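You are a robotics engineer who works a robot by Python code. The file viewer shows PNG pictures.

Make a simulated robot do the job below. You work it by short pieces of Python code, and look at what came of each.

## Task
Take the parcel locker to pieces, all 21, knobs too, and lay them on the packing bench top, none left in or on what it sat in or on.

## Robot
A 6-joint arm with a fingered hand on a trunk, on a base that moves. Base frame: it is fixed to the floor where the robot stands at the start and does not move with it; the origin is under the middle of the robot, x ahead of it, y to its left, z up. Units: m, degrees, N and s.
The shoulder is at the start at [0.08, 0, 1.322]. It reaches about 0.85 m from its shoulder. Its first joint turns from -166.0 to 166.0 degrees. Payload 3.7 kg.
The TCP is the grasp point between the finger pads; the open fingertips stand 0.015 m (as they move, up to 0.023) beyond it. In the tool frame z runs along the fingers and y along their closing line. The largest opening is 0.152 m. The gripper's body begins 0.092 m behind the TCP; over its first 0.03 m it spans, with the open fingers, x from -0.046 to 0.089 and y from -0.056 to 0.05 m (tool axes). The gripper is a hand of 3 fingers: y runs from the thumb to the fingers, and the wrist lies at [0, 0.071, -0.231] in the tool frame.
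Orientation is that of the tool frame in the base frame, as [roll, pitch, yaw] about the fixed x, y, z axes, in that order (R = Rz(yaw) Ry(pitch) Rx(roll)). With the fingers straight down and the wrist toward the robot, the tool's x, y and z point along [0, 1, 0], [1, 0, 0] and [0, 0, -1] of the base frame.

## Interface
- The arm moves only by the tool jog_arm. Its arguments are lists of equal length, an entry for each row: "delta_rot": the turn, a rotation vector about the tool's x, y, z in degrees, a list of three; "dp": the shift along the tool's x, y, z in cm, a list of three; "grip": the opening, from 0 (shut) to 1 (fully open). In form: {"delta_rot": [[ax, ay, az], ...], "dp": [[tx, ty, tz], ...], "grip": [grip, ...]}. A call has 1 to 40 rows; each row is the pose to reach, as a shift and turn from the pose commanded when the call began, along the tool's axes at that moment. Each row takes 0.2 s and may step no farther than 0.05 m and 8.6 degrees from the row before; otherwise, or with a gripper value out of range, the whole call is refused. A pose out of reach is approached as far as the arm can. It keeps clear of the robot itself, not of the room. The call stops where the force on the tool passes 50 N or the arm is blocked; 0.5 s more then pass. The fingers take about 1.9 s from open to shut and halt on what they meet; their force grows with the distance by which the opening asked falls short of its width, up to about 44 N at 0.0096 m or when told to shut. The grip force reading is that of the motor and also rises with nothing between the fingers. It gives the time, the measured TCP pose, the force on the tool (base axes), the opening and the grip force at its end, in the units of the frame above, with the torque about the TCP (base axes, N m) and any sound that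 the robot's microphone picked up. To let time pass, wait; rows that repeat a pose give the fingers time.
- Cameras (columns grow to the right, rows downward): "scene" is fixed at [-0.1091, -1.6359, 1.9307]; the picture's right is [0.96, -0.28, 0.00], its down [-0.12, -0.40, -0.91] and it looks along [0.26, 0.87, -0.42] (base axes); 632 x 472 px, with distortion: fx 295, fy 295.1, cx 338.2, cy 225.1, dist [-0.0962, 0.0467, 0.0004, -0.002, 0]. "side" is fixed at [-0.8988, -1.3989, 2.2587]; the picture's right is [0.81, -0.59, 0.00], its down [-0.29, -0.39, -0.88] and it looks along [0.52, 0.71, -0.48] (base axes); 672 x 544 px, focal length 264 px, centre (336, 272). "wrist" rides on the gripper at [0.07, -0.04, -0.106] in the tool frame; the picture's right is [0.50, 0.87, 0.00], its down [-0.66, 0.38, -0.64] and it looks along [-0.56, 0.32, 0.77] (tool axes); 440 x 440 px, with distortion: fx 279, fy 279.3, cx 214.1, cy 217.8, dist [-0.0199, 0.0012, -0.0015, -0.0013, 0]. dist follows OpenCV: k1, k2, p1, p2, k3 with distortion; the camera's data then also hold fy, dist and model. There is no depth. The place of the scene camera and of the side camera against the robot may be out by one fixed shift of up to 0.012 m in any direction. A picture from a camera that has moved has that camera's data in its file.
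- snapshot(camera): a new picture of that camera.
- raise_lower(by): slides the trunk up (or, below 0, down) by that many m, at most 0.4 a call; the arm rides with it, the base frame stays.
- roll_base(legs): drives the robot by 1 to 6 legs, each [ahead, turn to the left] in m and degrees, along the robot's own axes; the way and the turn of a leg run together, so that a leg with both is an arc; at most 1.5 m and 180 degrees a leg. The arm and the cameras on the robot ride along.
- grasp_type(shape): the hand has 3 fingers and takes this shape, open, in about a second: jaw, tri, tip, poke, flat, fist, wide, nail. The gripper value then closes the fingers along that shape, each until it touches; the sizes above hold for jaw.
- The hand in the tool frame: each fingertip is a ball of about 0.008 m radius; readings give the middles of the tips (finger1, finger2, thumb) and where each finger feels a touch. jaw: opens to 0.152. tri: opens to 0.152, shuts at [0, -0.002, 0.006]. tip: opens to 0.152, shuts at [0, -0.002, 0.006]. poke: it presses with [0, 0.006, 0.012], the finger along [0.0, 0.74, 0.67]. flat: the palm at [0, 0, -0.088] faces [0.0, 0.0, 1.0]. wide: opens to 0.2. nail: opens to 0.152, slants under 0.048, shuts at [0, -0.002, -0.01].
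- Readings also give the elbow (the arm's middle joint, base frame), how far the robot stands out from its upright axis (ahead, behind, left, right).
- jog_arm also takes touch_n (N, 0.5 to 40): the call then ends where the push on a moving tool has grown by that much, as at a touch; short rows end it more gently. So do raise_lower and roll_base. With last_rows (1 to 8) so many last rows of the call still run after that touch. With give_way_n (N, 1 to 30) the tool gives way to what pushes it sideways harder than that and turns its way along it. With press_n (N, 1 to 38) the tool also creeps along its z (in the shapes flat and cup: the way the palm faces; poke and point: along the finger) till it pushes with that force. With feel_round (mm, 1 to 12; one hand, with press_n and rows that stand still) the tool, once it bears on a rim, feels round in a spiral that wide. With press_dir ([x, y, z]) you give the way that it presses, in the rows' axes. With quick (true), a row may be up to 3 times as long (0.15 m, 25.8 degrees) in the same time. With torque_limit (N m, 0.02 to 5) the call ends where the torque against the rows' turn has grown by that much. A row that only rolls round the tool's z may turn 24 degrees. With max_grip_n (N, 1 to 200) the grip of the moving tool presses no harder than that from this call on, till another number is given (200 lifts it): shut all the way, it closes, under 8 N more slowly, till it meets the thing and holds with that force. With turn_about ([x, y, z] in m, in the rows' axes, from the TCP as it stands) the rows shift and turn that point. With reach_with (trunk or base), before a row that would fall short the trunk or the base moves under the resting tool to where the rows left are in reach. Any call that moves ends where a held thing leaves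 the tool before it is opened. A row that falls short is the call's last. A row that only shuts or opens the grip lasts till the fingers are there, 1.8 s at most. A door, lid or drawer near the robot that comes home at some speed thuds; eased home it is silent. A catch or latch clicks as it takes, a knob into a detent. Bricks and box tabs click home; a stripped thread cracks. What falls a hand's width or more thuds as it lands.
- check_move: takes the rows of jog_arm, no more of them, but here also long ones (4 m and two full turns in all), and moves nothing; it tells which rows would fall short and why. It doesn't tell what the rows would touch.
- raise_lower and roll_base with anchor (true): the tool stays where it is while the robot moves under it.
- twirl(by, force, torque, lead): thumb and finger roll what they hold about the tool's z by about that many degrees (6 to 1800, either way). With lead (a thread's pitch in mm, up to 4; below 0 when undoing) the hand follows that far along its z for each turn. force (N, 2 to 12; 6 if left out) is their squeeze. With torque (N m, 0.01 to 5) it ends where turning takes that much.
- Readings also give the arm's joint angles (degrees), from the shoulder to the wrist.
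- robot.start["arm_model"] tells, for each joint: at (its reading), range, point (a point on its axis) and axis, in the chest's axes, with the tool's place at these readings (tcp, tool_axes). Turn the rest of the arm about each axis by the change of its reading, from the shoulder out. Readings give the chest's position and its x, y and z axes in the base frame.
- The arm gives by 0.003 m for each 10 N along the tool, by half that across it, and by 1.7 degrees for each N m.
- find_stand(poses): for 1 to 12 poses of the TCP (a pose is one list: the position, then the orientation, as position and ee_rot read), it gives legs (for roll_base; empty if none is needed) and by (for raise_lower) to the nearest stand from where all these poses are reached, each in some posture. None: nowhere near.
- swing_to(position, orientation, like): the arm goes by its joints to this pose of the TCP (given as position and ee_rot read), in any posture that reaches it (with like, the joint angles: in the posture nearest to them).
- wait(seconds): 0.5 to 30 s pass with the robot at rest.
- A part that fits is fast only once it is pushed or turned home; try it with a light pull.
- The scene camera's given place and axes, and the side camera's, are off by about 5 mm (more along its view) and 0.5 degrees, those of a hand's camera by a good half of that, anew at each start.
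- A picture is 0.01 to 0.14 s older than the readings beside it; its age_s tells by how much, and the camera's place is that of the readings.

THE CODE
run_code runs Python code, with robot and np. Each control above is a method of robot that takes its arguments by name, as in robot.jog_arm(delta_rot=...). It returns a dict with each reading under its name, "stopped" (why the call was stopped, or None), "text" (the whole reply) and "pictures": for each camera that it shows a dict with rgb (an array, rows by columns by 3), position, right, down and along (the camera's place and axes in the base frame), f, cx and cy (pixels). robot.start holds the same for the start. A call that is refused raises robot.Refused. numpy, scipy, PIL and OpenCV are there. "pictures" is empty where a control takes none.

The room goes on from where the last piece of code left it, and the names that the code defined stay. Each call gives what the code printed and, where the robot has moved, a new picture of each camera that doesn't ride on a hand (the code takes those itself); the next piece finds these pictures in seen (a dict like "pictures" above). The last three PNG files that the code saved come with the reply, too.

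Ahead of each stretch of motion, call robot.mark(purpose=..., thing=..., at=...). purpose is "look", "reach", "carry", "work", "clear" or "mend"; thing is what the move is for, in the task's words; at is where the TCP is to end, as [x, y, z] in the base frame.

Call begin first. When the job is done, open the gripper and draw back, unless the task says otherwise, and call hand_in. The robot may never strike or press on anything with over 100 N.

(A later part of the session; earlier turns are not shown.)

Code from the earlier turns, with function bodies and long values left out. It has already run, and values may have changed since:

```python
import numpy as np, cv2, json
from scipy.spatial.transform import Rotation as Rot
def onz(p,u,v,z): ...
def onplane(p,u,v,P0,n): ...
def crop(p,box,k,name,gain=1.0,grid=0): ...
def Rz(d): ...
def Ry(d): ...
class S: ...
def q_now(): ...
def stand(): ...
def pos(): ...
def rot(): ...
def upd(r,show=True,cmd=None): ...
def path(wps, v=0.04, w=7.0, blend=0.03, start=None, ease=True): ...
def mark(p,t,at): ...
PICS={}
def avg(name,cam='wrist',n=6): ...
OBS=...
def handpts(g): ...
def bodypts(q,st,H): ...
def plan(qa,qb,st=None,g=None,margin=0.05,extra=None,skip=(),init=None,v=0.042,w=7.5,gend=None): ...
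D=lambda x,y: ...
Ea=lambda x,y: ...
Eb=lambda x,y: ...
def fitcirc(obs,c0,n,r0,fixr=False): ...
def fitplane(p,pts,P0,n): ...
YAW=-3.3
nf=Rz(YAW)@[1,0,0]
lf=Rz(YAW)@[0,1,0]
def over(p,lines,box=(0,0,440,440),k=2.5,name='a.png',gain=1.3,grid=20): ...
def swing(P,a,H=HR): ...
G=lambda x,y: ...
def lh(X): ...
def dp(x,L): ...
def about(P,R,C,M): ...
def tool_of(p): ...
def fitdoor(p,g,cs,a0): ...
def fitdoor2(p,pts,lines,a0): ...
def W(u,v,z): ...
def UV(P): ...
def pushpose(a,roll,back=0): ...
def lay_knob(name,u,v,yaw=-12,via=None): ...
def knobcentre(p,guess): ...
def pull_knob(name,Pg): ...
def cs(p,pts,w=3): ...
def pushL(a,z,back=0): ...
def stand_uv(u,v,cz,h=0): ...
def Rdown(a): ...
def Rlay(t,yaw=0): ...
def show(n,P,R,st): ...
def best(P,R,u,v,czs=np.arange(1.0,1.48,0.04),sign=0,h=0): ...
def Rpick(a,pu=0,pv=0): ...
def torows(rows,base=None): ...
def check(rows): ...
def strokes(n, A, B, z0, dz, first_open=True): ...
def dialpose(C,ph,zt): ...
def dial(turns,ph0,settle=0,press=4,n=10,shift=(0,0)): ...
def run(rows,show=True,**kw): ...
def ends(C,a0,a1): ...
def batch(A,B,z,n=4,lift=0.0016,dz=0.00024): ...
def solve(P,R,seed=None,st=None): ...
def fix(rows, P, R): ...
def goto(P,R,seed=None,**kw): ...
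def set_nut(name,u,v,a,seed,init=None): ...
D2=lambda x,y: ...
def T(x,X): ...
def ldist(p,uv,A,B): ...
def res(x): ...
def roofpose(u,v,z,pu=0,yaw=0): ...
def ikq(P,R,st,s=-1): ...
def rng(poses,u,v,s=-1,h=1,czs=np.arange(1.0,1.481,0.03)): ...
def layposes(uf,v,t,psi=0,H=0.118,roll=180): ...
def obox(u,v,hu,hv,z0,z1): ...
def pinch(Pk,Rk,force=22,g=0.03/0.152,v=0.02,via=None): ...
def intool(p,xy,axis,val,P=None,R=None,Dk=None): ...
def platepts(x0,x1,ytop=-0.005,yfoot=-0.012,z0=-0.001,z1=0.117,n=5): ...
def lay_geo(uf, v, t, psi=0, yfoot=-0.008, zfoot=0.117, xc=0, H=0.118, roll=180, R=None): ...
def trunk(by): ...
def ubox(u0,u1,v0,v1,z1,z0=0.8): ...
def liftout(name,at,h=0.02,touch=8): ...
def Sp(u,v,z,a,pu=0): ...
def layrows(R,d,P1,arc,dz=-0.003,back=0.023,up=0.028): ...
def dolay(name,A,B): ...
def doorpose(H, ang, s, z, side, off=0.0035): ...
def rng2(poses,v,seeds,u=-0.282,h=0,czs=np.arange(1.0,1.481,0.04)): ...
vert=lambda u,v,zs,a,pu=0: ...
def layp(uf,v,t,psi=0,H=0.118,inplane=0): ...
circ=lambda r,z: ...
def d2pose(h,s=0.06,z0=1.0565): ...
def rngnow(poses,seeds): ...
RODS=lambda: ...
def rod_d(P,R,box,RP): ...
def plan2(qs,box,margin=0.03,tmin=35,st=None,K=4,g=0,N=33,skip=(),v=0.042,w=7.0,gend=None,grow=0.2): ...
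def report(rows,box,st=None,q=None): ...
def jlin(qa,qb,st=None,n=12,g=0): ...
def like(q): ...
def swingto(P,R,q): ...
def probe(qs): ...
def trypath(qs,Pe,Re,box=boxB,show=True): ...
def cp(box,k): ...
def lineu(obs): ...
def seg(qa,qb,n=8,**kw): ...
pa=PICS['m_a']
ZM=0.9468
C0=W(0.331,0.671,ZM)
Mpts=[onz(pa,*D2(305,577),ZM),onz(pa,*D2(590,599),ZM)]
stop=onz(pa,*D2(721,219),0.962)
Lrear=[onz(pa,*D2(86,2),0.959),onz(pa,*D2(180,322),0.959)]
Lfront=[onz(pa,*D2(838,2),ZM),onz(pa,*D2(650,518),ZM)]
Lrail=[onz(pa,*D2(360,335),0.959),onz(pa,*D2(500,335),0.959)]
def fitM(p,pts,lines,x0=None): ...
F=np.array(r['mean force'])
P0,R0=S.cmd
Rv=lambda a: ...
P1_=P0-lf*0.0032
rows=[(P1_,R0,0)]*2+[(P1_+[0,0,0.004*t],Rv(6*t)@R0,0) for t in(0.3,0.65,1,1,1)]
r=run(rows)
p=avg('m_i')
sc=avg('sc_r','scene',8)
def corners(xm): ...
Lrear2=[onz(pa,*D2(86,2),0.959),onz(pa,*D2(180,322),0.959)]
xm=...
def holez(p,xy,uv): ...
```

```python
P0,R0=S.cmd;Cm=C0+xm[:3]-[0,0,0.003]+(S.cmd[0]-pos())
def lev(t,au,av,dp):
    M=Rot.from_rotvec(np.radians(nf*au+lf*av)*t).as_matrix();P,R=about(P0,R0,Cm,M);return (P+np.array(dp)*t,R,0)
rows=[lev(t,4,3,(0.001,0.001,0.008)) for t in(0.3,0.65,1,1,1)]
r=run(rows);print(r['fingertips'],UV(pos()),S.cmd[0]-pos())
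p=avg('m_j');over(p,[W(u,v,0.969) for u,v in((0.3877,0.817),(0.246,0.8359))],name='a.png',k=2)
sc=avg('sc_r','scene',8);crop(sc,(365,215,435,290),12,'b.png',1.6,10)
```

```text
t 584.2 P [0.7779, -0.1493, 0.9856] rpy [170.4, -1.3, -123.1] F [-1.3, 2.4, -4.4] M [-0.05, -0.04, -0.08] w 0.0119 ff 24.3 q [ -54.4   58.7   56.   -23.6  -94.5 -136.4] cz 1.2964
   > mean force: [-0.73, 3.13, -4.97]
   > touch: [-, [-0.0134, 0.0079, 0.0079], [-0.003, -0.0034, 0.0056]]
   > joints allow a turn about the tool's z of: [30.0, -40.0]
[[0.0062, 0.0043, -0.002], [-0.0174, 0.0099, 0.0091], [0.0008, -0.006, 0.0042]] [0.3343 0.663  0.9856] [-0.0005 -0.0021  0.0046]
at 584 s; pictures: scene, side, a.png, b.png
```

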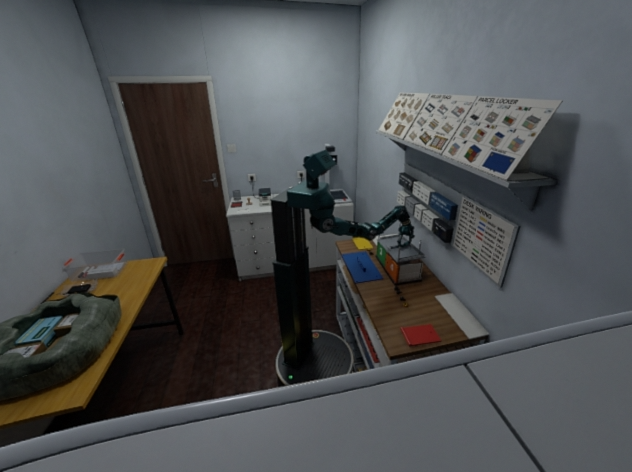

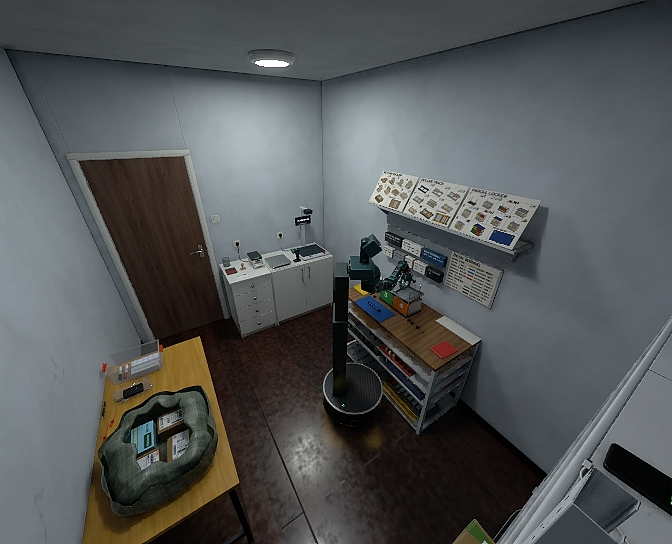

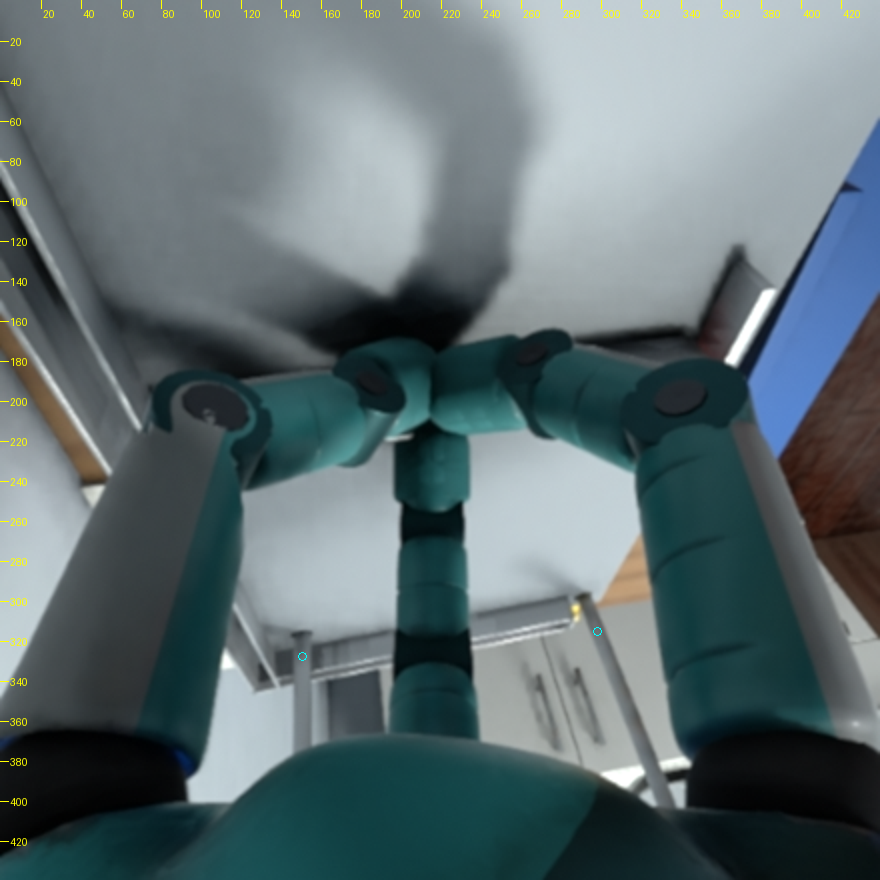

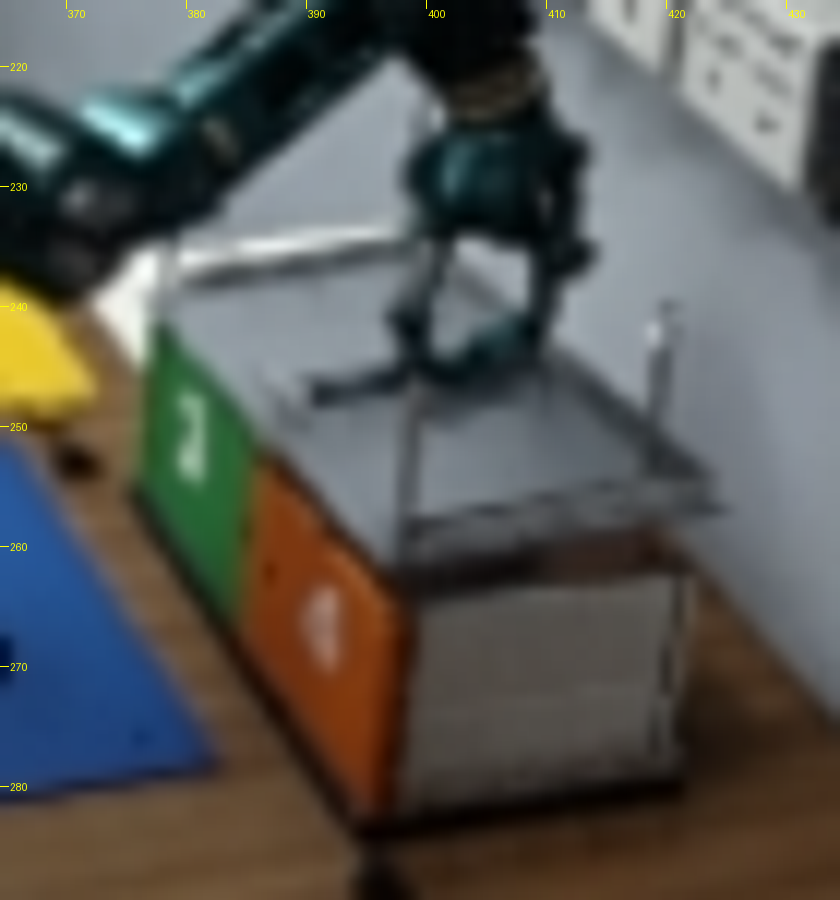

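```python
xm=fitM(PICS['m_j'],[(Mpts[0],(301,634)),(Mpts[1],(585,598)),(stop,(768,292))],[(Lrear2,((1,165),(140,420))),(Lfront,((878,120),(603,598))),(Lrail,((397,440),))]);print(corners(xm))
p=PICS['m_j'];print(holez(p,(301,634),(0.3877,0.817)),holez(p,(585,598),(0.246,0.8359)))
for v in(0.6645,0.6775):print('rail top edge in tool',np.round(rot().T@(T(xm,W(0.332,v,0.959))-pos()),4))
crop(p,(150,140,290,280),7,'a.png',1.8,10)
```

```text
shift uv [0.0002 0.0008 0.0208] rot about u,v,z [-4.8 -2.9  0.2] [ 0.7 -0.  -0.7 -1.   1.   1.3  1.  -1.9 -1.3  1.2  0.9]
[[0.2355 0.4929 0.9779]
 [0.4213 0.4939 0.9872]
 [0.4209 0.8496 0.9571]
 [0.2351 0.8486 0.9477]]
[0.3882 0.817  0.9583] [0.2457 0.8359 0.9505]
rail top edge in tool [-0.0016  0.003   0.0058]
rail top edge in tool [-0.0129  0.0093  0.0078]
at 584 s; pictures: a.png
```

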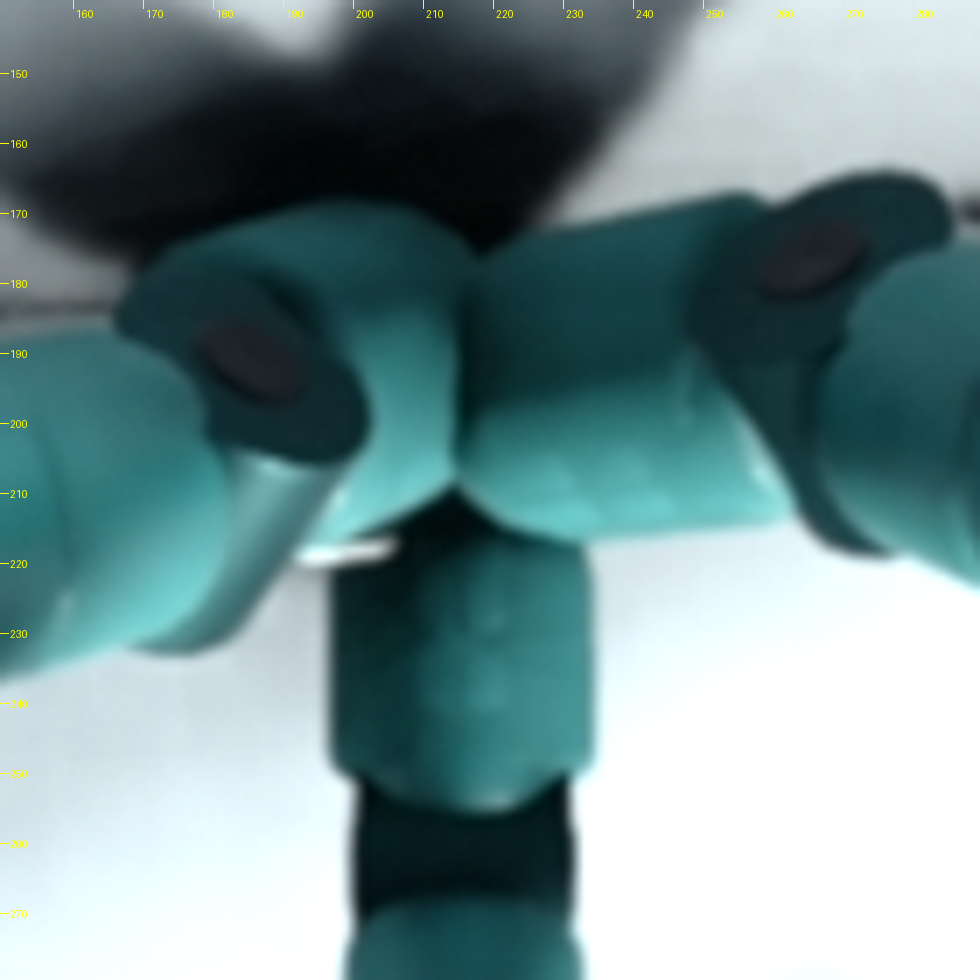

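```python
Pd=W(0.3325,0.6625,0.9672);R0=Rdown(150)
mark('mend','middle floor',W(0.329,0.668,0.955))
rows=path([(Pd,R0,0)],v=0.008,w=3,ease=False)+[(Pd,R0,0.036/0.152),(Pd+[0,0,0.012]+lf*0.003,R0,0.04/0.152),(Pd+[0,0,0.02]+lf*0.005,R0,0.04/0.152)]
r=run(rows)
c=S.cmd;r=upd(robot.grasp_type(shape='nail'),cmd=c);S.grip=1.0;print(r['fingertips'])
Pn=W(0.329,0.668,0.978)
r=run([(Pn+[0,0,0.005],R0,0.05/0.152),(Pn+[0,0,0.005],R0,0.032/0.152),(Pn,R0,0.032/0.152)]);print(r['fingertips'],UV(pos()),S.cmd[0]-pos())
p=avg('m_k');over(p,[[W(0.259,v,0.9595),W(0.403,v,0.9595)] for v in(0.665,0.677)],name='a.png',k=2)
sc=avg('sc_r','scene',8);crop(sc,(365,215,435,290),12,'b.png',1.6,10)
```

```text
t 586.7 P [0.775, -0.1452, 0.9871] rpy [-179.9, -0.1, -123.3] F [0.5, 0.1, -0.4] M [0.01, -0.02, -0.01] w 0.0393 ff 0.0 q [ -58.    52.1   68.5  -31.4  -93.5 -135.8] cz 1.2958
   > joints allow a turn about the tool's z of: [50.0, -40.0]
t 587.6 P [0.775, -0.1456, 0.987] rpy [-179.9, -0.1, -123.3] F [0.3, -0.3, 0.2] M [0.01, 0.0, 0.0] w 0.1446 ff 0.0 q [ -58.    52.1   68.5  -31.4  -93.5 -135.8] cz 1.2959
[[0.0719, 0.0409, 0.0067], [-0.0717, 0.0409, 0.0073], [-0.0002, -0.0834, 0.007]]
t 590.7 P [0.7714, -0.1425, 0.9772] rpy [-179.9, -0.1, -123.3] F [0.6, 0.1, 0.1] M [0.0, -0.02, 0.06] w 0.032 ff 0.0 q [ -58.3   50.8   69.   -31.5  -93.  -135.2] cz 1.2959
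   > joints allow a turn about the tool's z of: [60.0, -40.0]
[[0.0206, 0.0123, -0.0094], [-0.021, 0.0117, -0.0104], [-0.0005, -0.0246, -0.0101]] [0.3274 0.6695 0.9772] [ 0.0015 -0.0015  0.0008]
at 591 s; pictures: scene, side, a.png, b.png
```

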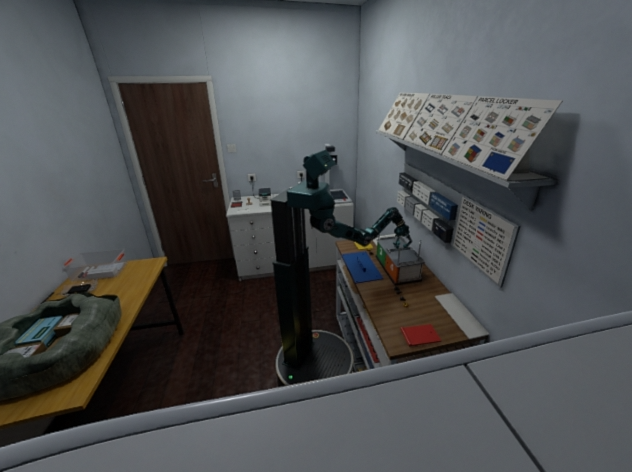

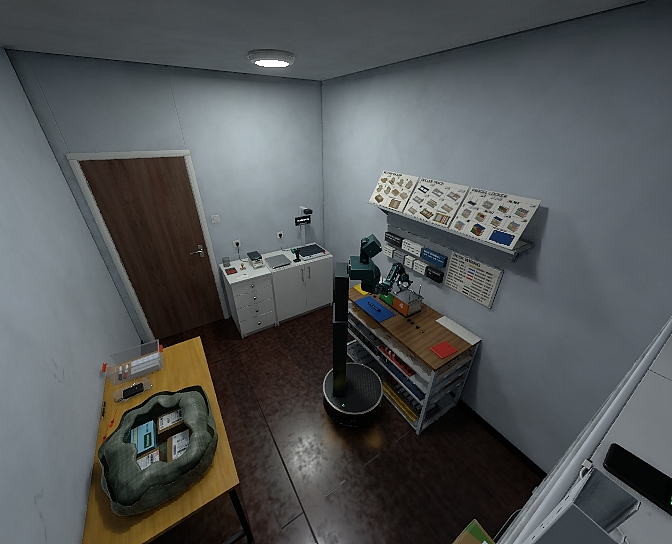

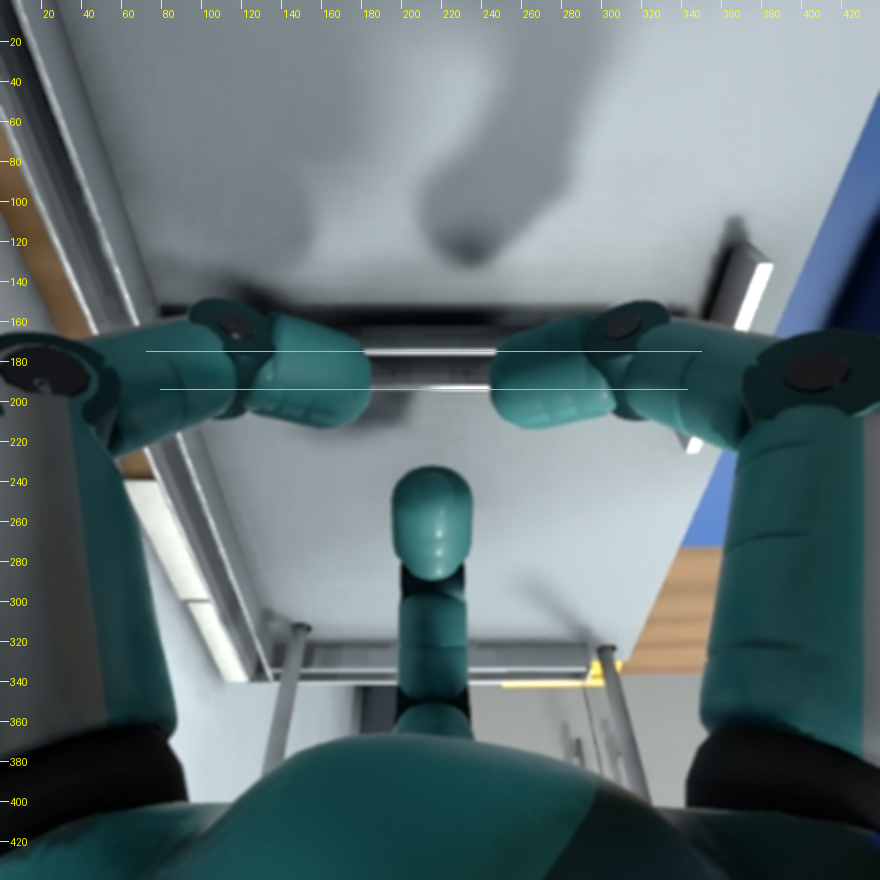

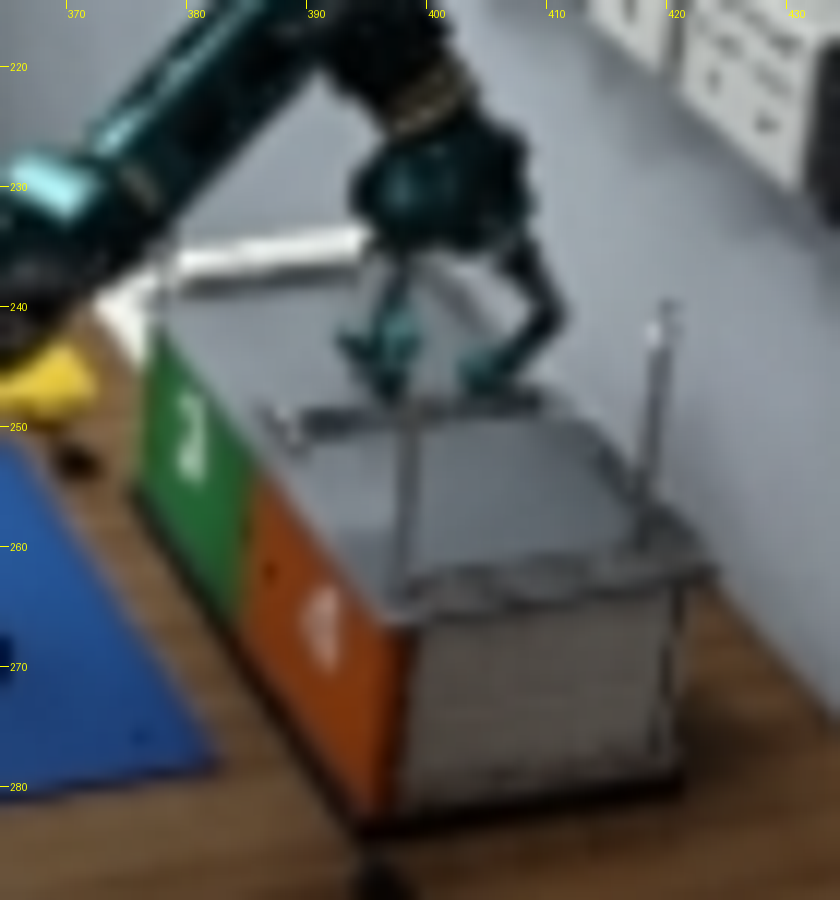

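```python
err=S.cmd[0]-pos();Pk=W(0.3285,0.6638,0.95)+np.r_[err[:2]*0.6,0];g=0.04/0.152
r=run([(Pk+[0,0,0.018],R0,g),(Pk+[0,0,0.008],R0,g)],show=False)
r=run([(Pk+[0,0,z],R0,g) for z in(0.005,0.003,0.001,-0.001,-0.003,-0.005,-0.007,-0.009)],touch_n=3)
print(r['fingertips'],UV(pos()),S.cmd[0]-pos())
p=avg('m_l');crop(p,(90,110,350,300),4,'a.png',1.3,10)
```

```text
t 593.8 P [0.7733, -0.1487, 0.9443] rpy [-179.9, -0.1, -123.3] F [0.0, 0.2, 1.3] M [0.0, 0.0, -0.01] w 0.0392 ff 0.0 q [ -57.7   48.6   66.3  -31.2  -88.5 -133.1] cz 1.2958
   > touch: [-, [-0.0211, 0.0135, -0.0017], -]
   > joints allow a turn about the tool's z of: [50.0, -40.0]
   > stopped in row 8: the force on the tool changed by as much as was asked; the commanded pose now lies on the row's line, as far along as the tool got
   STOPPED stopped in row 8: the force on the tool changed by as much as was asked; the commanded pose now lies on the row's line, as far along as the tool got
[[0.0242, 0.0137, -0.01], [-0.0235, 0.0135, -0.0099], [-0.0011, -0.0287, -0.0098]] [0.3297 0.6634 0.9443] [-0.     -0.0008  0.0017]
at 594 s; pictures: scene, side, a.png
```

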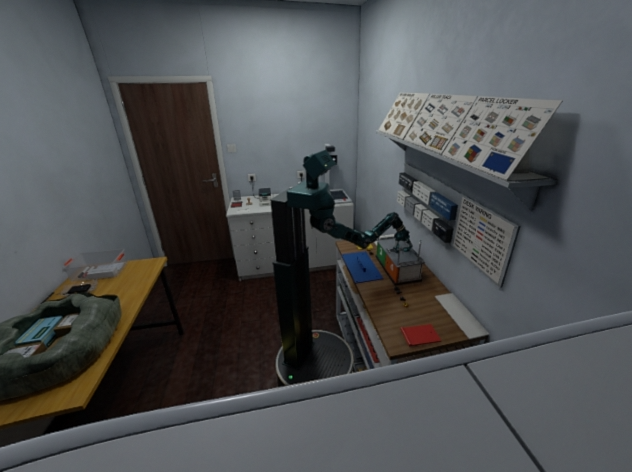

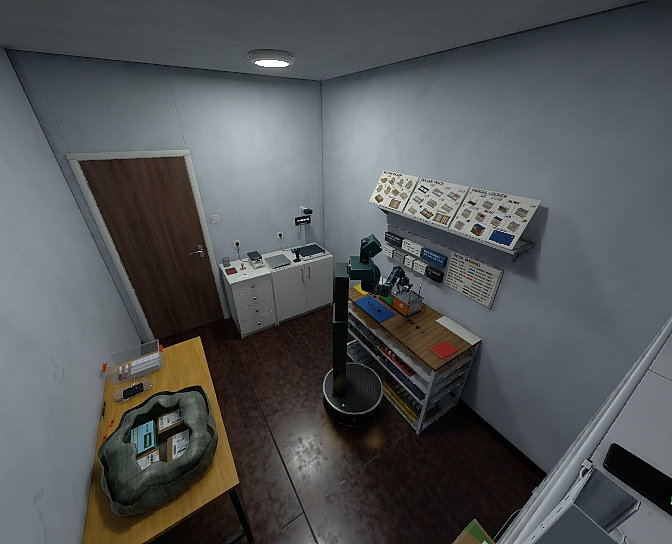

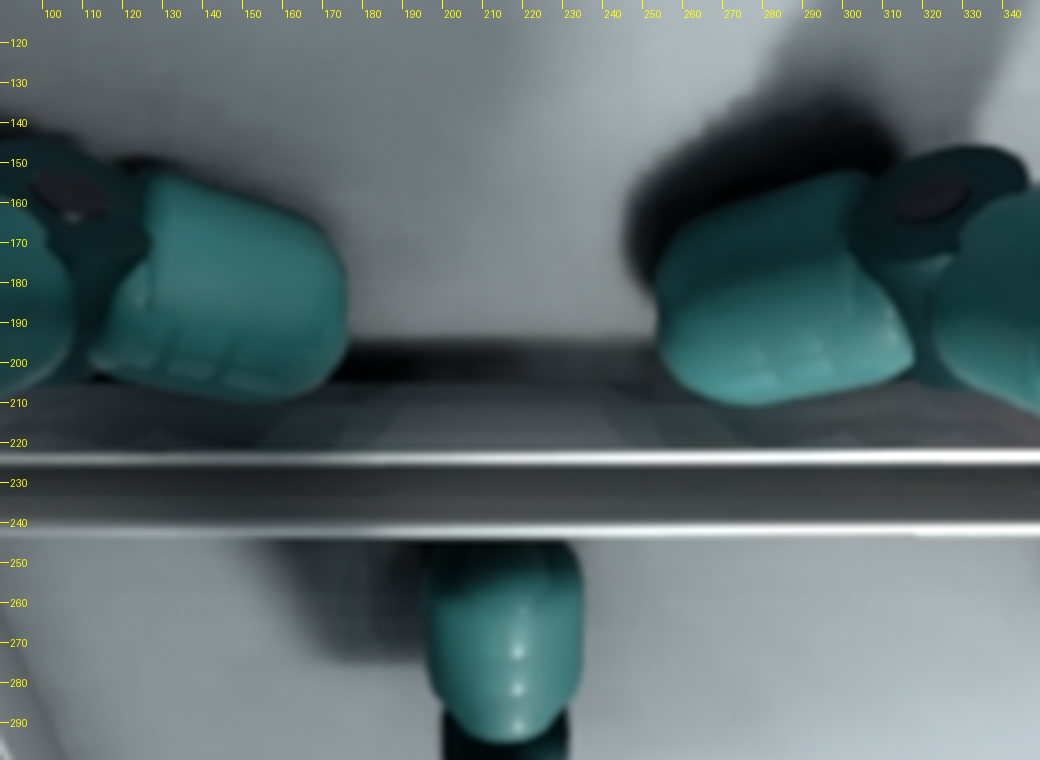

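```python
P0,R0=S.cmd
r=run([(P0,R0,0)]*6,max_grip_n=22,press_n=2);print(r['fingertips'],UV(pos()),S.cmd[0]-pos())
p=avg('m_m');crop(p,(90,110,350,300),4,'a.png',1.3,10)
```

```text
t 596.2 P [0.7739, -0.1497, 0.9433] rpy [-179.9, -0.1, -123.4] F [0.7, -3.1, 1.0] M [-0.03, 0.01, -0.07] w 0.009 ff 22.1 q [ -57.6   48.5   66.3  -31.3  -88.5 -133.1] cz 1.2957
   > mean force: [1.1, -1.02, 2.44]
   > touch: [-, [-0.0137, 0.0094, -0.006], [-0.0013, -0.0029, -0.0059]]
   > joints allow a turn about the tool's z of: [50.0, -40.0]
[[0.0079, 0.0041, -0.0141], [-0.0193, 0.0114, -0.0098], [0.0002, -0.0067, -0.0101]] [0.3303 0.6624 0.9433] [0. 0. 0.]
at 596 s; pictures: scene, side, a.png
```

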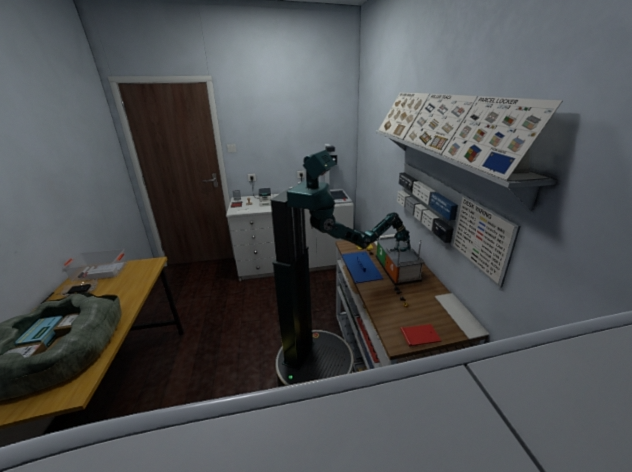

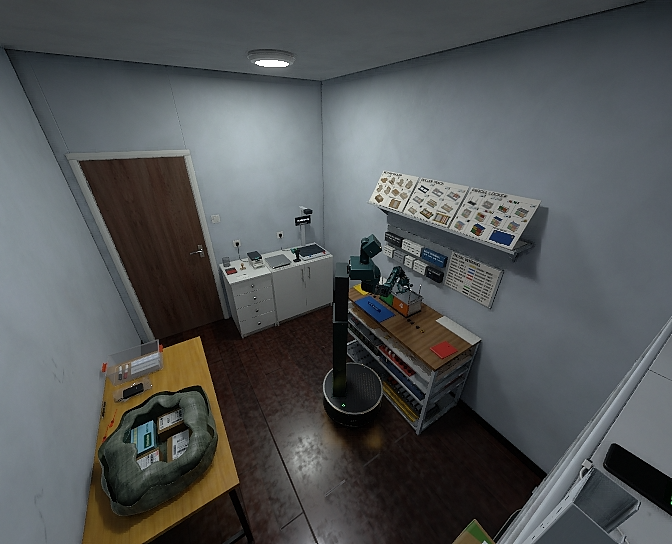

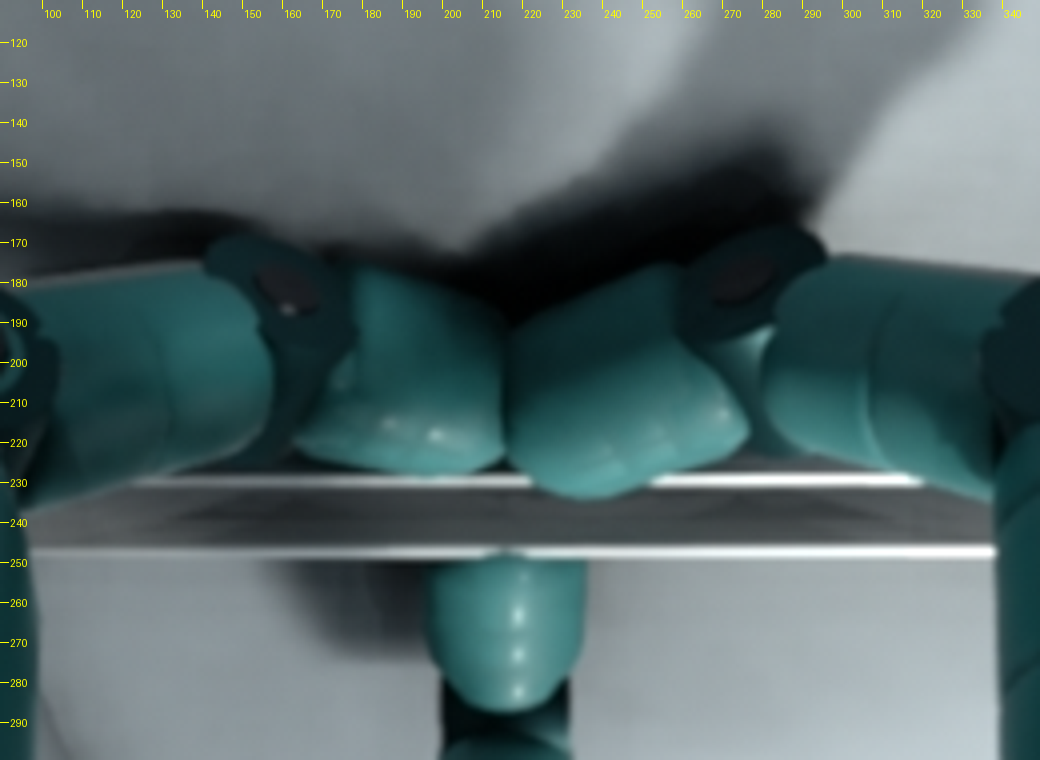

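```python
P0=S.cmd[0]+np.array([0.0002,-0.0016,0.0005]);R0=S.cmd[1]
mark('work','middle floor',P0+[0,0,0.165])
r=run([(P0+[0,0,z],R0,0) for z in(0,0.003,0.008,0.013,0.017,0.017,0.017)]);print(r['fingertips'],UV(pos()),S.cmd[0]-pos())
p=avg('m_n');over(p,[W(u,v,ZM+pos()[2]-0.9435) for u,v in((0.3877,0.817),(0.246,0.8359))],name='a.png',k=2)
sc=avg('sc_r','scene',8);crop(sc,(365,215,435,290),12,'b.png',1.6,10)
```

```text
t 597.9 P [0.7749, -0.1505, 0.9616] rpy [-179.9, -0.2, -123.3] F [0.5, -0.2, -3.9] M [-0.07, 0.01, 0.0] w 0.0075 ff 22.1 q [ -57.5   49.7   67.9  -31.2  -90.8 -134.7] cz 1.2955
   > mean force: [-0.06, 0.1, -3.97]
   > touch: [-, [-0.0128, 0.0082, -0.0057], [-0.0009, -0.0023, -0.0043]]
   > joints allow a turn about the tool's z of: [50.0, -40.0]
[[0.0073, 0.0032, -0.014], [-0.0193, 0.0114, -0.0098], [0.0002, -0.0067, -0.0101]] [0.3314 0.6617 0.9616] [-0.0008 -0.0008 -0.0008]
at 598 s; pictures: scene, side, a.png, b.png
```

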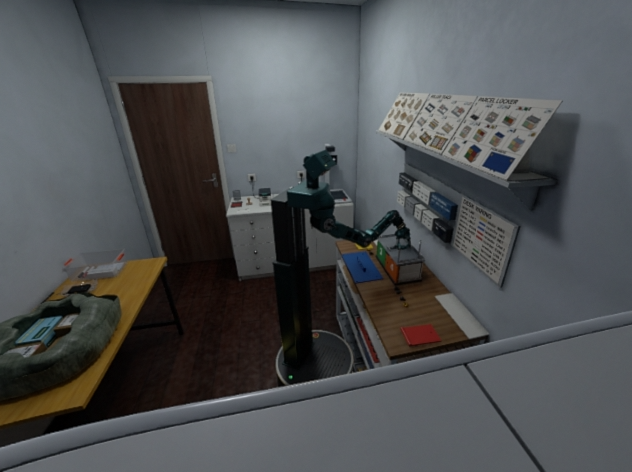

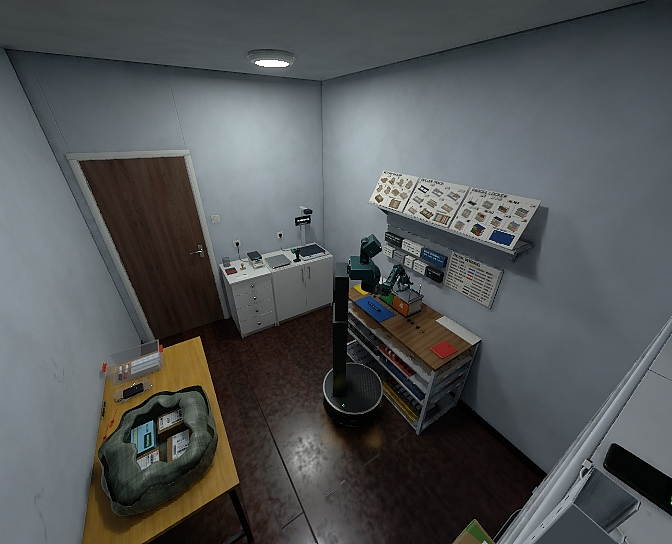

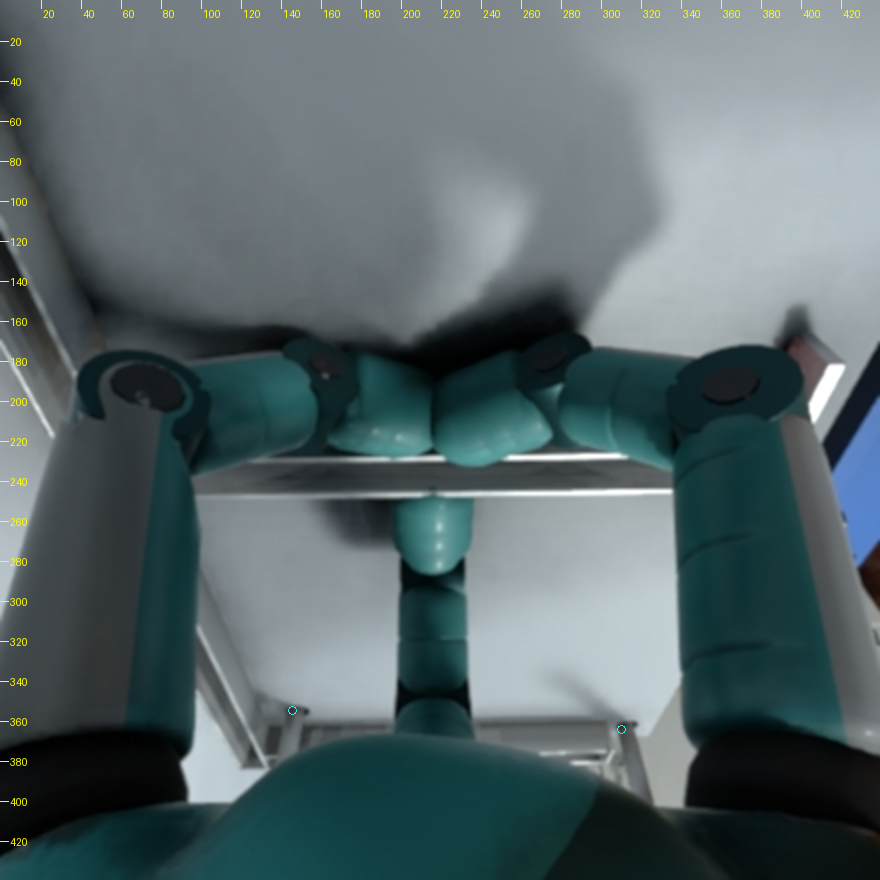

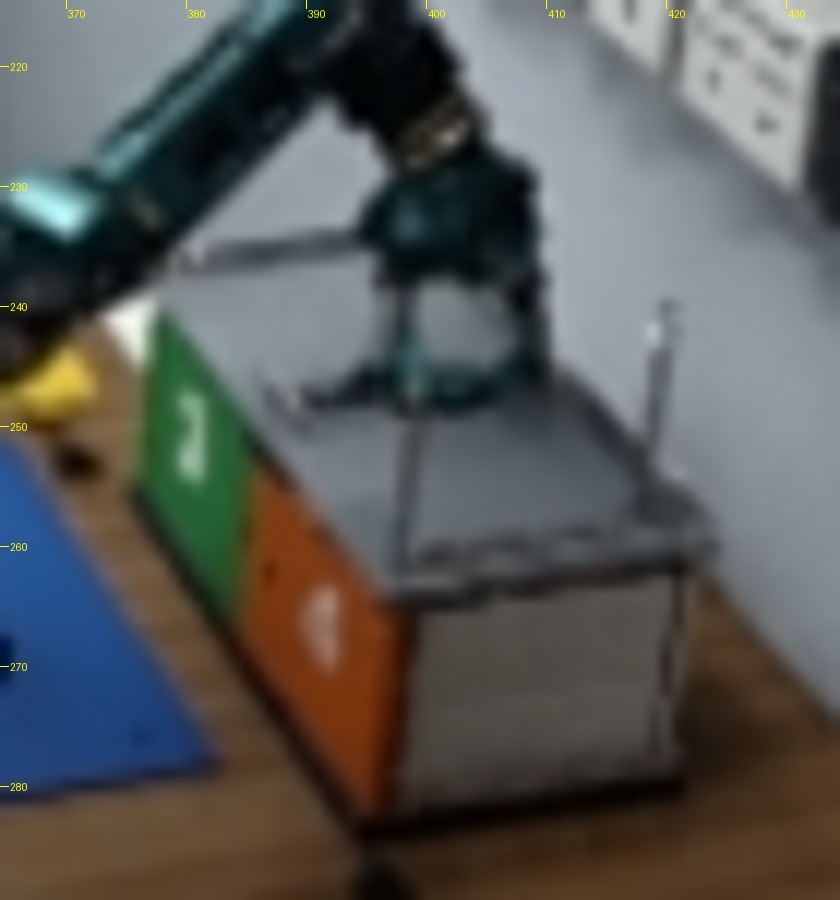

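```python
import inspect
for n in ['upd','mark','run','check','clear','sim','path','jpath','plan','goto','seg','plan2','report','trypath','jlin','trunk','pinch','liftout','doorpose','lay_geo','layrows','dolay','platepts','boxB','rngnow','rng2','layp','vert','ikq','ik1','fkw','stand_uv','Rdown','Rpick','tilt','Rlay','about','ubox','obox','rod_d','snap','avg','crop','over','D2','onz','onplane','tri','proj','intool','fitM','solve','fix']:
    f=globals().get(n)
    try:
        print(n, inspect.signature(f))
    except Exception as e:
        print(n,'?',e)
print(pos(), UV(pos()), q_now(), stand())
print(OBS.keys())
```

```text
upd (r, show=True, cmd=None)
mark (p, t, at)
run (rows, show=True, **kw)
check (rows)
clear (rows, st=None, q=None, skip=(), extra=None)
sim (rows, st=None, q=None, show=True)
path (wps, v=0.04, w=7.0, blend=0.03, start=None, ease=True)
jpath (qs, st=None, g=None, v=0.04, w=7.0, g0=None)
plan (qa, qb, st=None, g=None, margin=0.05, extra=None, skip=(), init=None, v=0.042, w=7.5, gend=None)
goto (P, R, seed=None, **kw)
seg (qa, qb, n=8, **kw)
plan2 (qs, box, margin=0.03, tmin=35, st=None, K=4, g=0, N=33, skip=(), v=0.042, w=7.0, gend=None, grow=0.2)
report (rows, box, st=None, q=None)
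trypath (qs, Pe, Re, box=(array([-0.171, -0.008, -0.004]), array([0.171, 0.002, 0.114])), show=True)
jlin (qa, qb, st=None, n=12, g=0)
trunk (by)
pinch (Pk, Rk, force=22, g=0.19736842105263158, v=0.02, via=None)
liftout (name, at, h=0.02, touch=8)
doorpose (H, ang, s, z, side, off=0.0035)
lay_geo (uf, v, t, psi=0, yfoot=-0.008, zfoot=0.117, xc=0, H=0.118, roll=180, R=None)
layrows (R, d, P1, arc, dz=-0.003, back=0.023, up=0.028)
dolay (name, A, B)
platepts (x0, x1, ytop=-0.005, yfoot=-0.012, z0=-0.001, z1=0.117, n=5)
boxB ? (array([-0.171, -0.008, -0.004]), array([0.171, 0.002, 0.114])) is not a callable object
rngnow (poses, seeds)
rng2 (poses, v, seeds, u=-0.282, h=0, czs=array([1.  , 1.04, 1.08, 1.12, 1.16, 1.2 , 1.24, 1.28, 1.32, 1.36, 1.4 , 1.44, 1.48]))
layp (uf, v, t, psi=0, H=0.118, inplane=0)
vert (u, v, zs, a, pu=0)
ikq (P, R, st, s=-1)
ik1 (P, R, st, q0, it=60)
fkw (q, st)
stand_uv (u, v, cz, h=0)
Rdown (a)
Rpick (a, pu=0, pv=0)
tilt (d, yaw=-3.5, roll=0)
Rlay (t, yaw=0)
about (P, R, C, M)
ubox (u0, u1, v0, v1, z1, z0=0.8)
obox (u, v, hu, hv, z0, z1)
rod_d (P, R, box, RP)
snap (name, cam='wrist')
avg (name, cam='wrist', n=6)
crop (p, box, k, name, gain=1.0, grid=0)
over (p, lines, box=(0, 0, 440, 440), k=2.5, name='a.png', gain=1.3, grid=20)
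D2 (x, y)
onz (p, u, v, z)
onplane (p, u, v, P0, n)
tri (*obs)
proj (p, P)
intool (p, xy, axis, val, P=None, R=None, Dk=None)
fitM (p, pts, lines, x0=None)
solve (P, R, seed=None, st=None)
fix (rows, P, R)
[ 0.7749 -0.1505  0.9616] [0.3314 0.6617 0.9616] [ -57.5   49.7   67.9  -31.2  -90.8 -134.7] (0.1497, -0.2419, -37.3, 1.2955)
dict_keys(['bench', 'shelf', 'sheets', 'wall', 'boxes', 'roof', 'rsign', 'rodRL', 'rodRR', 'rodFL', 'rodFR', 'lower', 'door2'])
at 598 s; pictures: none, as the robot has not moved
```

```python
pw=avg('m_w0'); ps=avg('m_s0','scene'); 
crop(pw,(0,0,440,440),2,'a.png',1.3)
crop(ps,(250,130,520,330),4,'b.png',1.2)
```

```text
at 598 s; pictures: a.png, b.png
```

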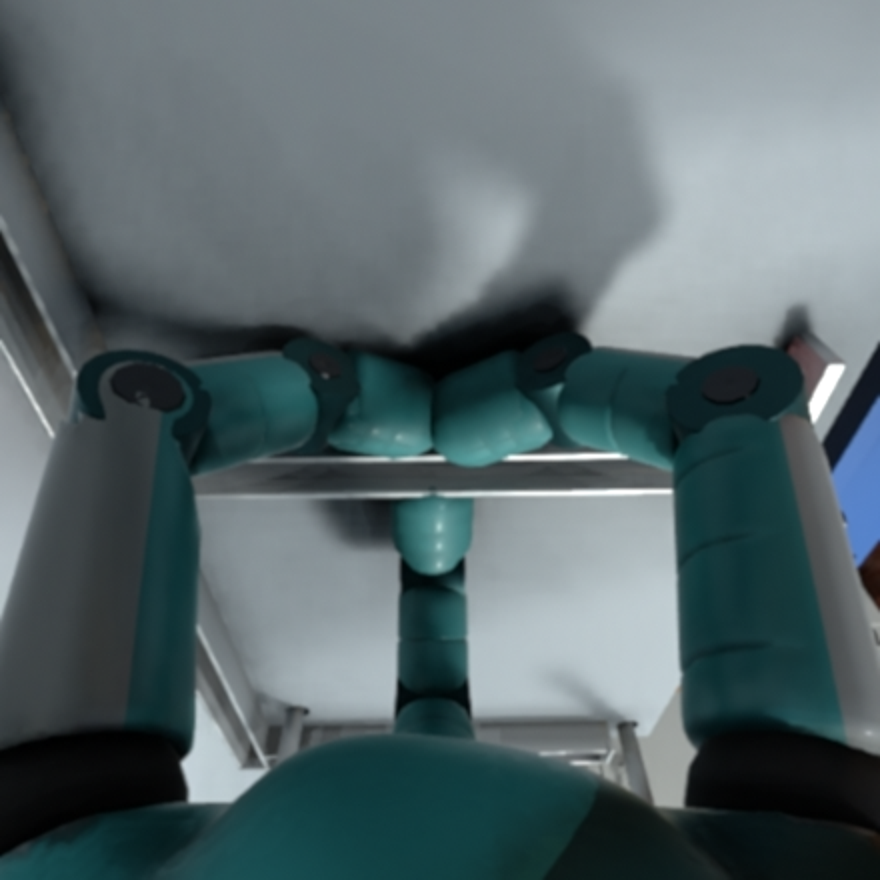

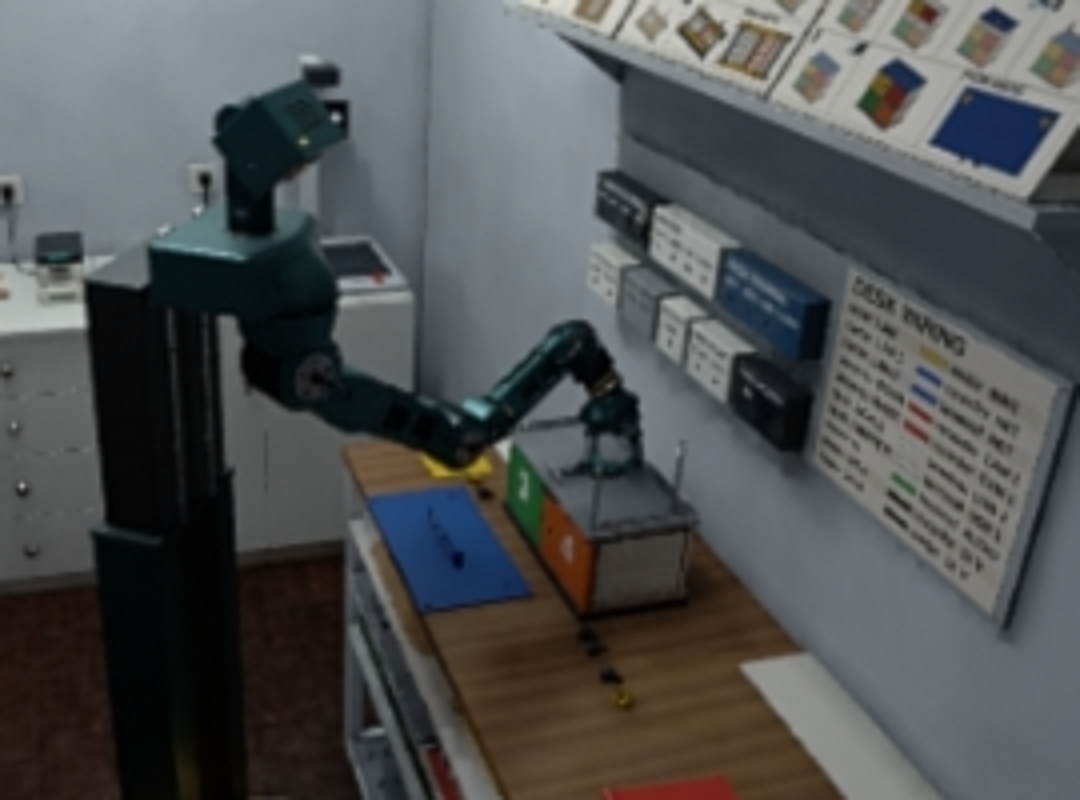

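```python
def trunkt(by,touch=4):
    c0=S.r['chest position'][2];P,R=S.cmd;r=robot.raise_lower(by=float(by),touch_n=touch)
    return upd(r,cmd=(P+[0,0,r['chest position'][2]-c0],R))
mark('carry','middle floor',pos()+[0,0,0.145])
r=trunkt(0.09)
print(r['text'])
pw=avg('m_w1'); crop(pw,(0,0,440,440),2,'a.png',1.3)
```

```text
t 603.9 P [0.7738, -0.1503, 1.0503] rpy [-179.9, -0.2, -123.4] F [0.9, 0.2, -4.9] M [-0.07, 0.01, -0.01] w 0.0072 ff 21.8 q [ -57.5   49.7   68.1  -31.2  -90.9 -134.8] cz 1.3857
   > touch: [-, [-0.0144, 0.0078, -0.0068], [-0.0022, -0.0021, -0.0053]]
time: 603.9
position: [0.7738, -0.1503, 1.0503]
ee_rot: [-179.9, -0.2, -123.4]
force: [0.9, 0.2, -4.9]
moment: [-0.07, 0.01, -0.01]
width: 0.0072
finger_force: 21.8
shape: nail
fingertips: [[0.0073, 0.0032, -0.014], [-0.0193, 0.0114, -0.0098], [0.0002, -0.0067, -0.0101]]
touch: [-, [-0.0144, 0.0078, -0.0068], [-0.0022, -0.0021, -0.0053]]
joint angles: [-57.5, 49.7, 0.0, 68.1, -31.2, -90.9, -134.8]
elbow: [0.4841, -0.1953, 1.1882]
trunk travel left (down, up): [-0.746, 0.094]
robot x, y, heading: [0.1497, -0.2419, -37.3]
stands out: [0.503, 0.268, 0.522, 0.304]
chest position: [0.1534, -0.2439, 1.3857]
chest axes: [[0.7935, -0.6085, -0.0004], [0.6085, 0.7935, -0.0006], [0.0007, 0.0002, 1.0]]
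at 604 s; pictures: scene, side, a.png
```

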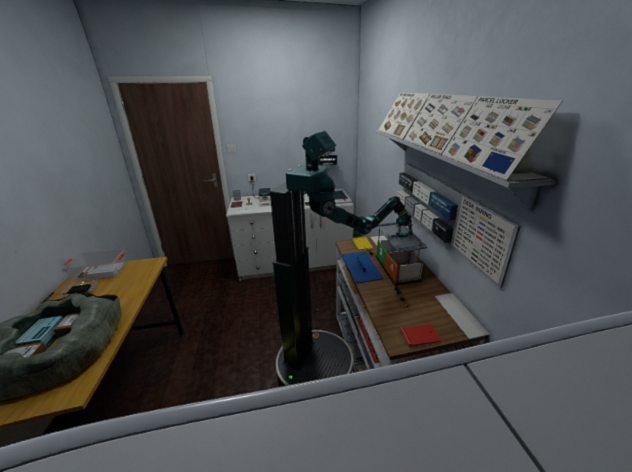

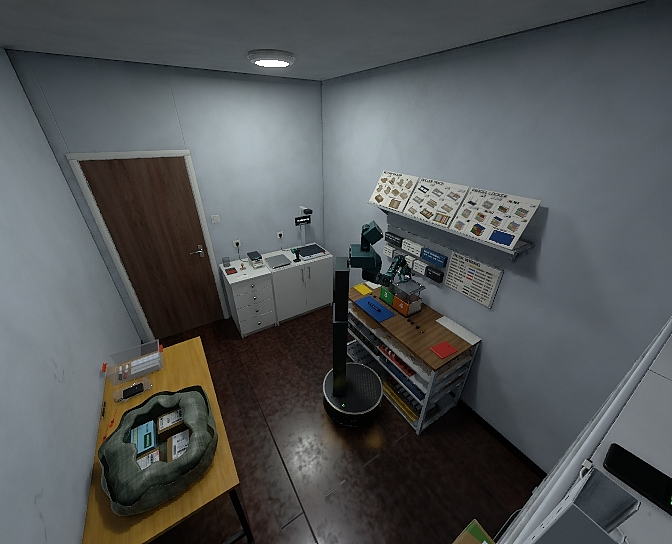

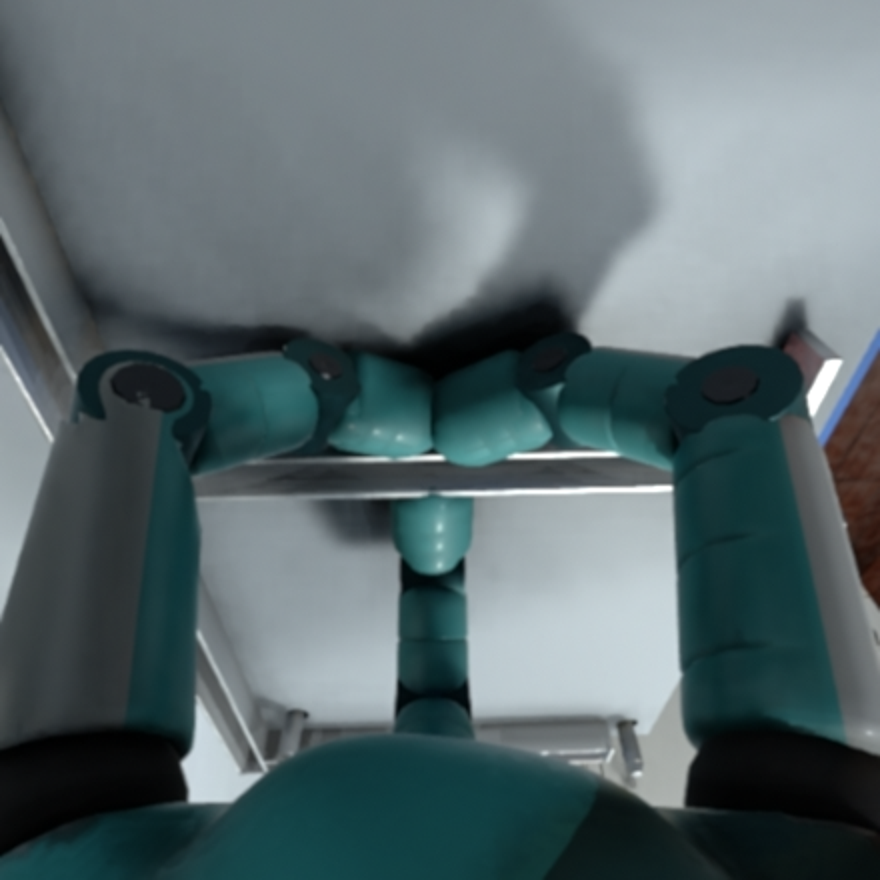

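```python
r=trunkt(0.066)
print(r['fingertips'])
pw=avg('m_w2'); crop(pw,(0,0,440,440),2,'a.png',1.3)
ps=avg('m_s2','scene'); crop(ps,(350,190,470,300),8,'b.png',1.3)
```

```text
t 608.5 P [0.7746, -0.1512, 1.1159] rpy [-179.9, -0.2, -123.3] F [-0.1, 0.6, -3.9] M [-0.03, 0.01, 0.0] w 0.0072 ff 22.2 q [ -57.5   49.8   68.2  -31.1  -91.1 -135. ] cz 1.4501
   > touch: [-, [-0.0144, 0.0076, -0.0064], [-0.002, -0.0019, -0.0045]]
[[0.0073, 0.0032, -0.014], [-0.0193, 0.0114, -0.0098], [0.0002, -0.0067, -0.0101]]
at 609 s; pictures: scene, side, a.png, b.png
```

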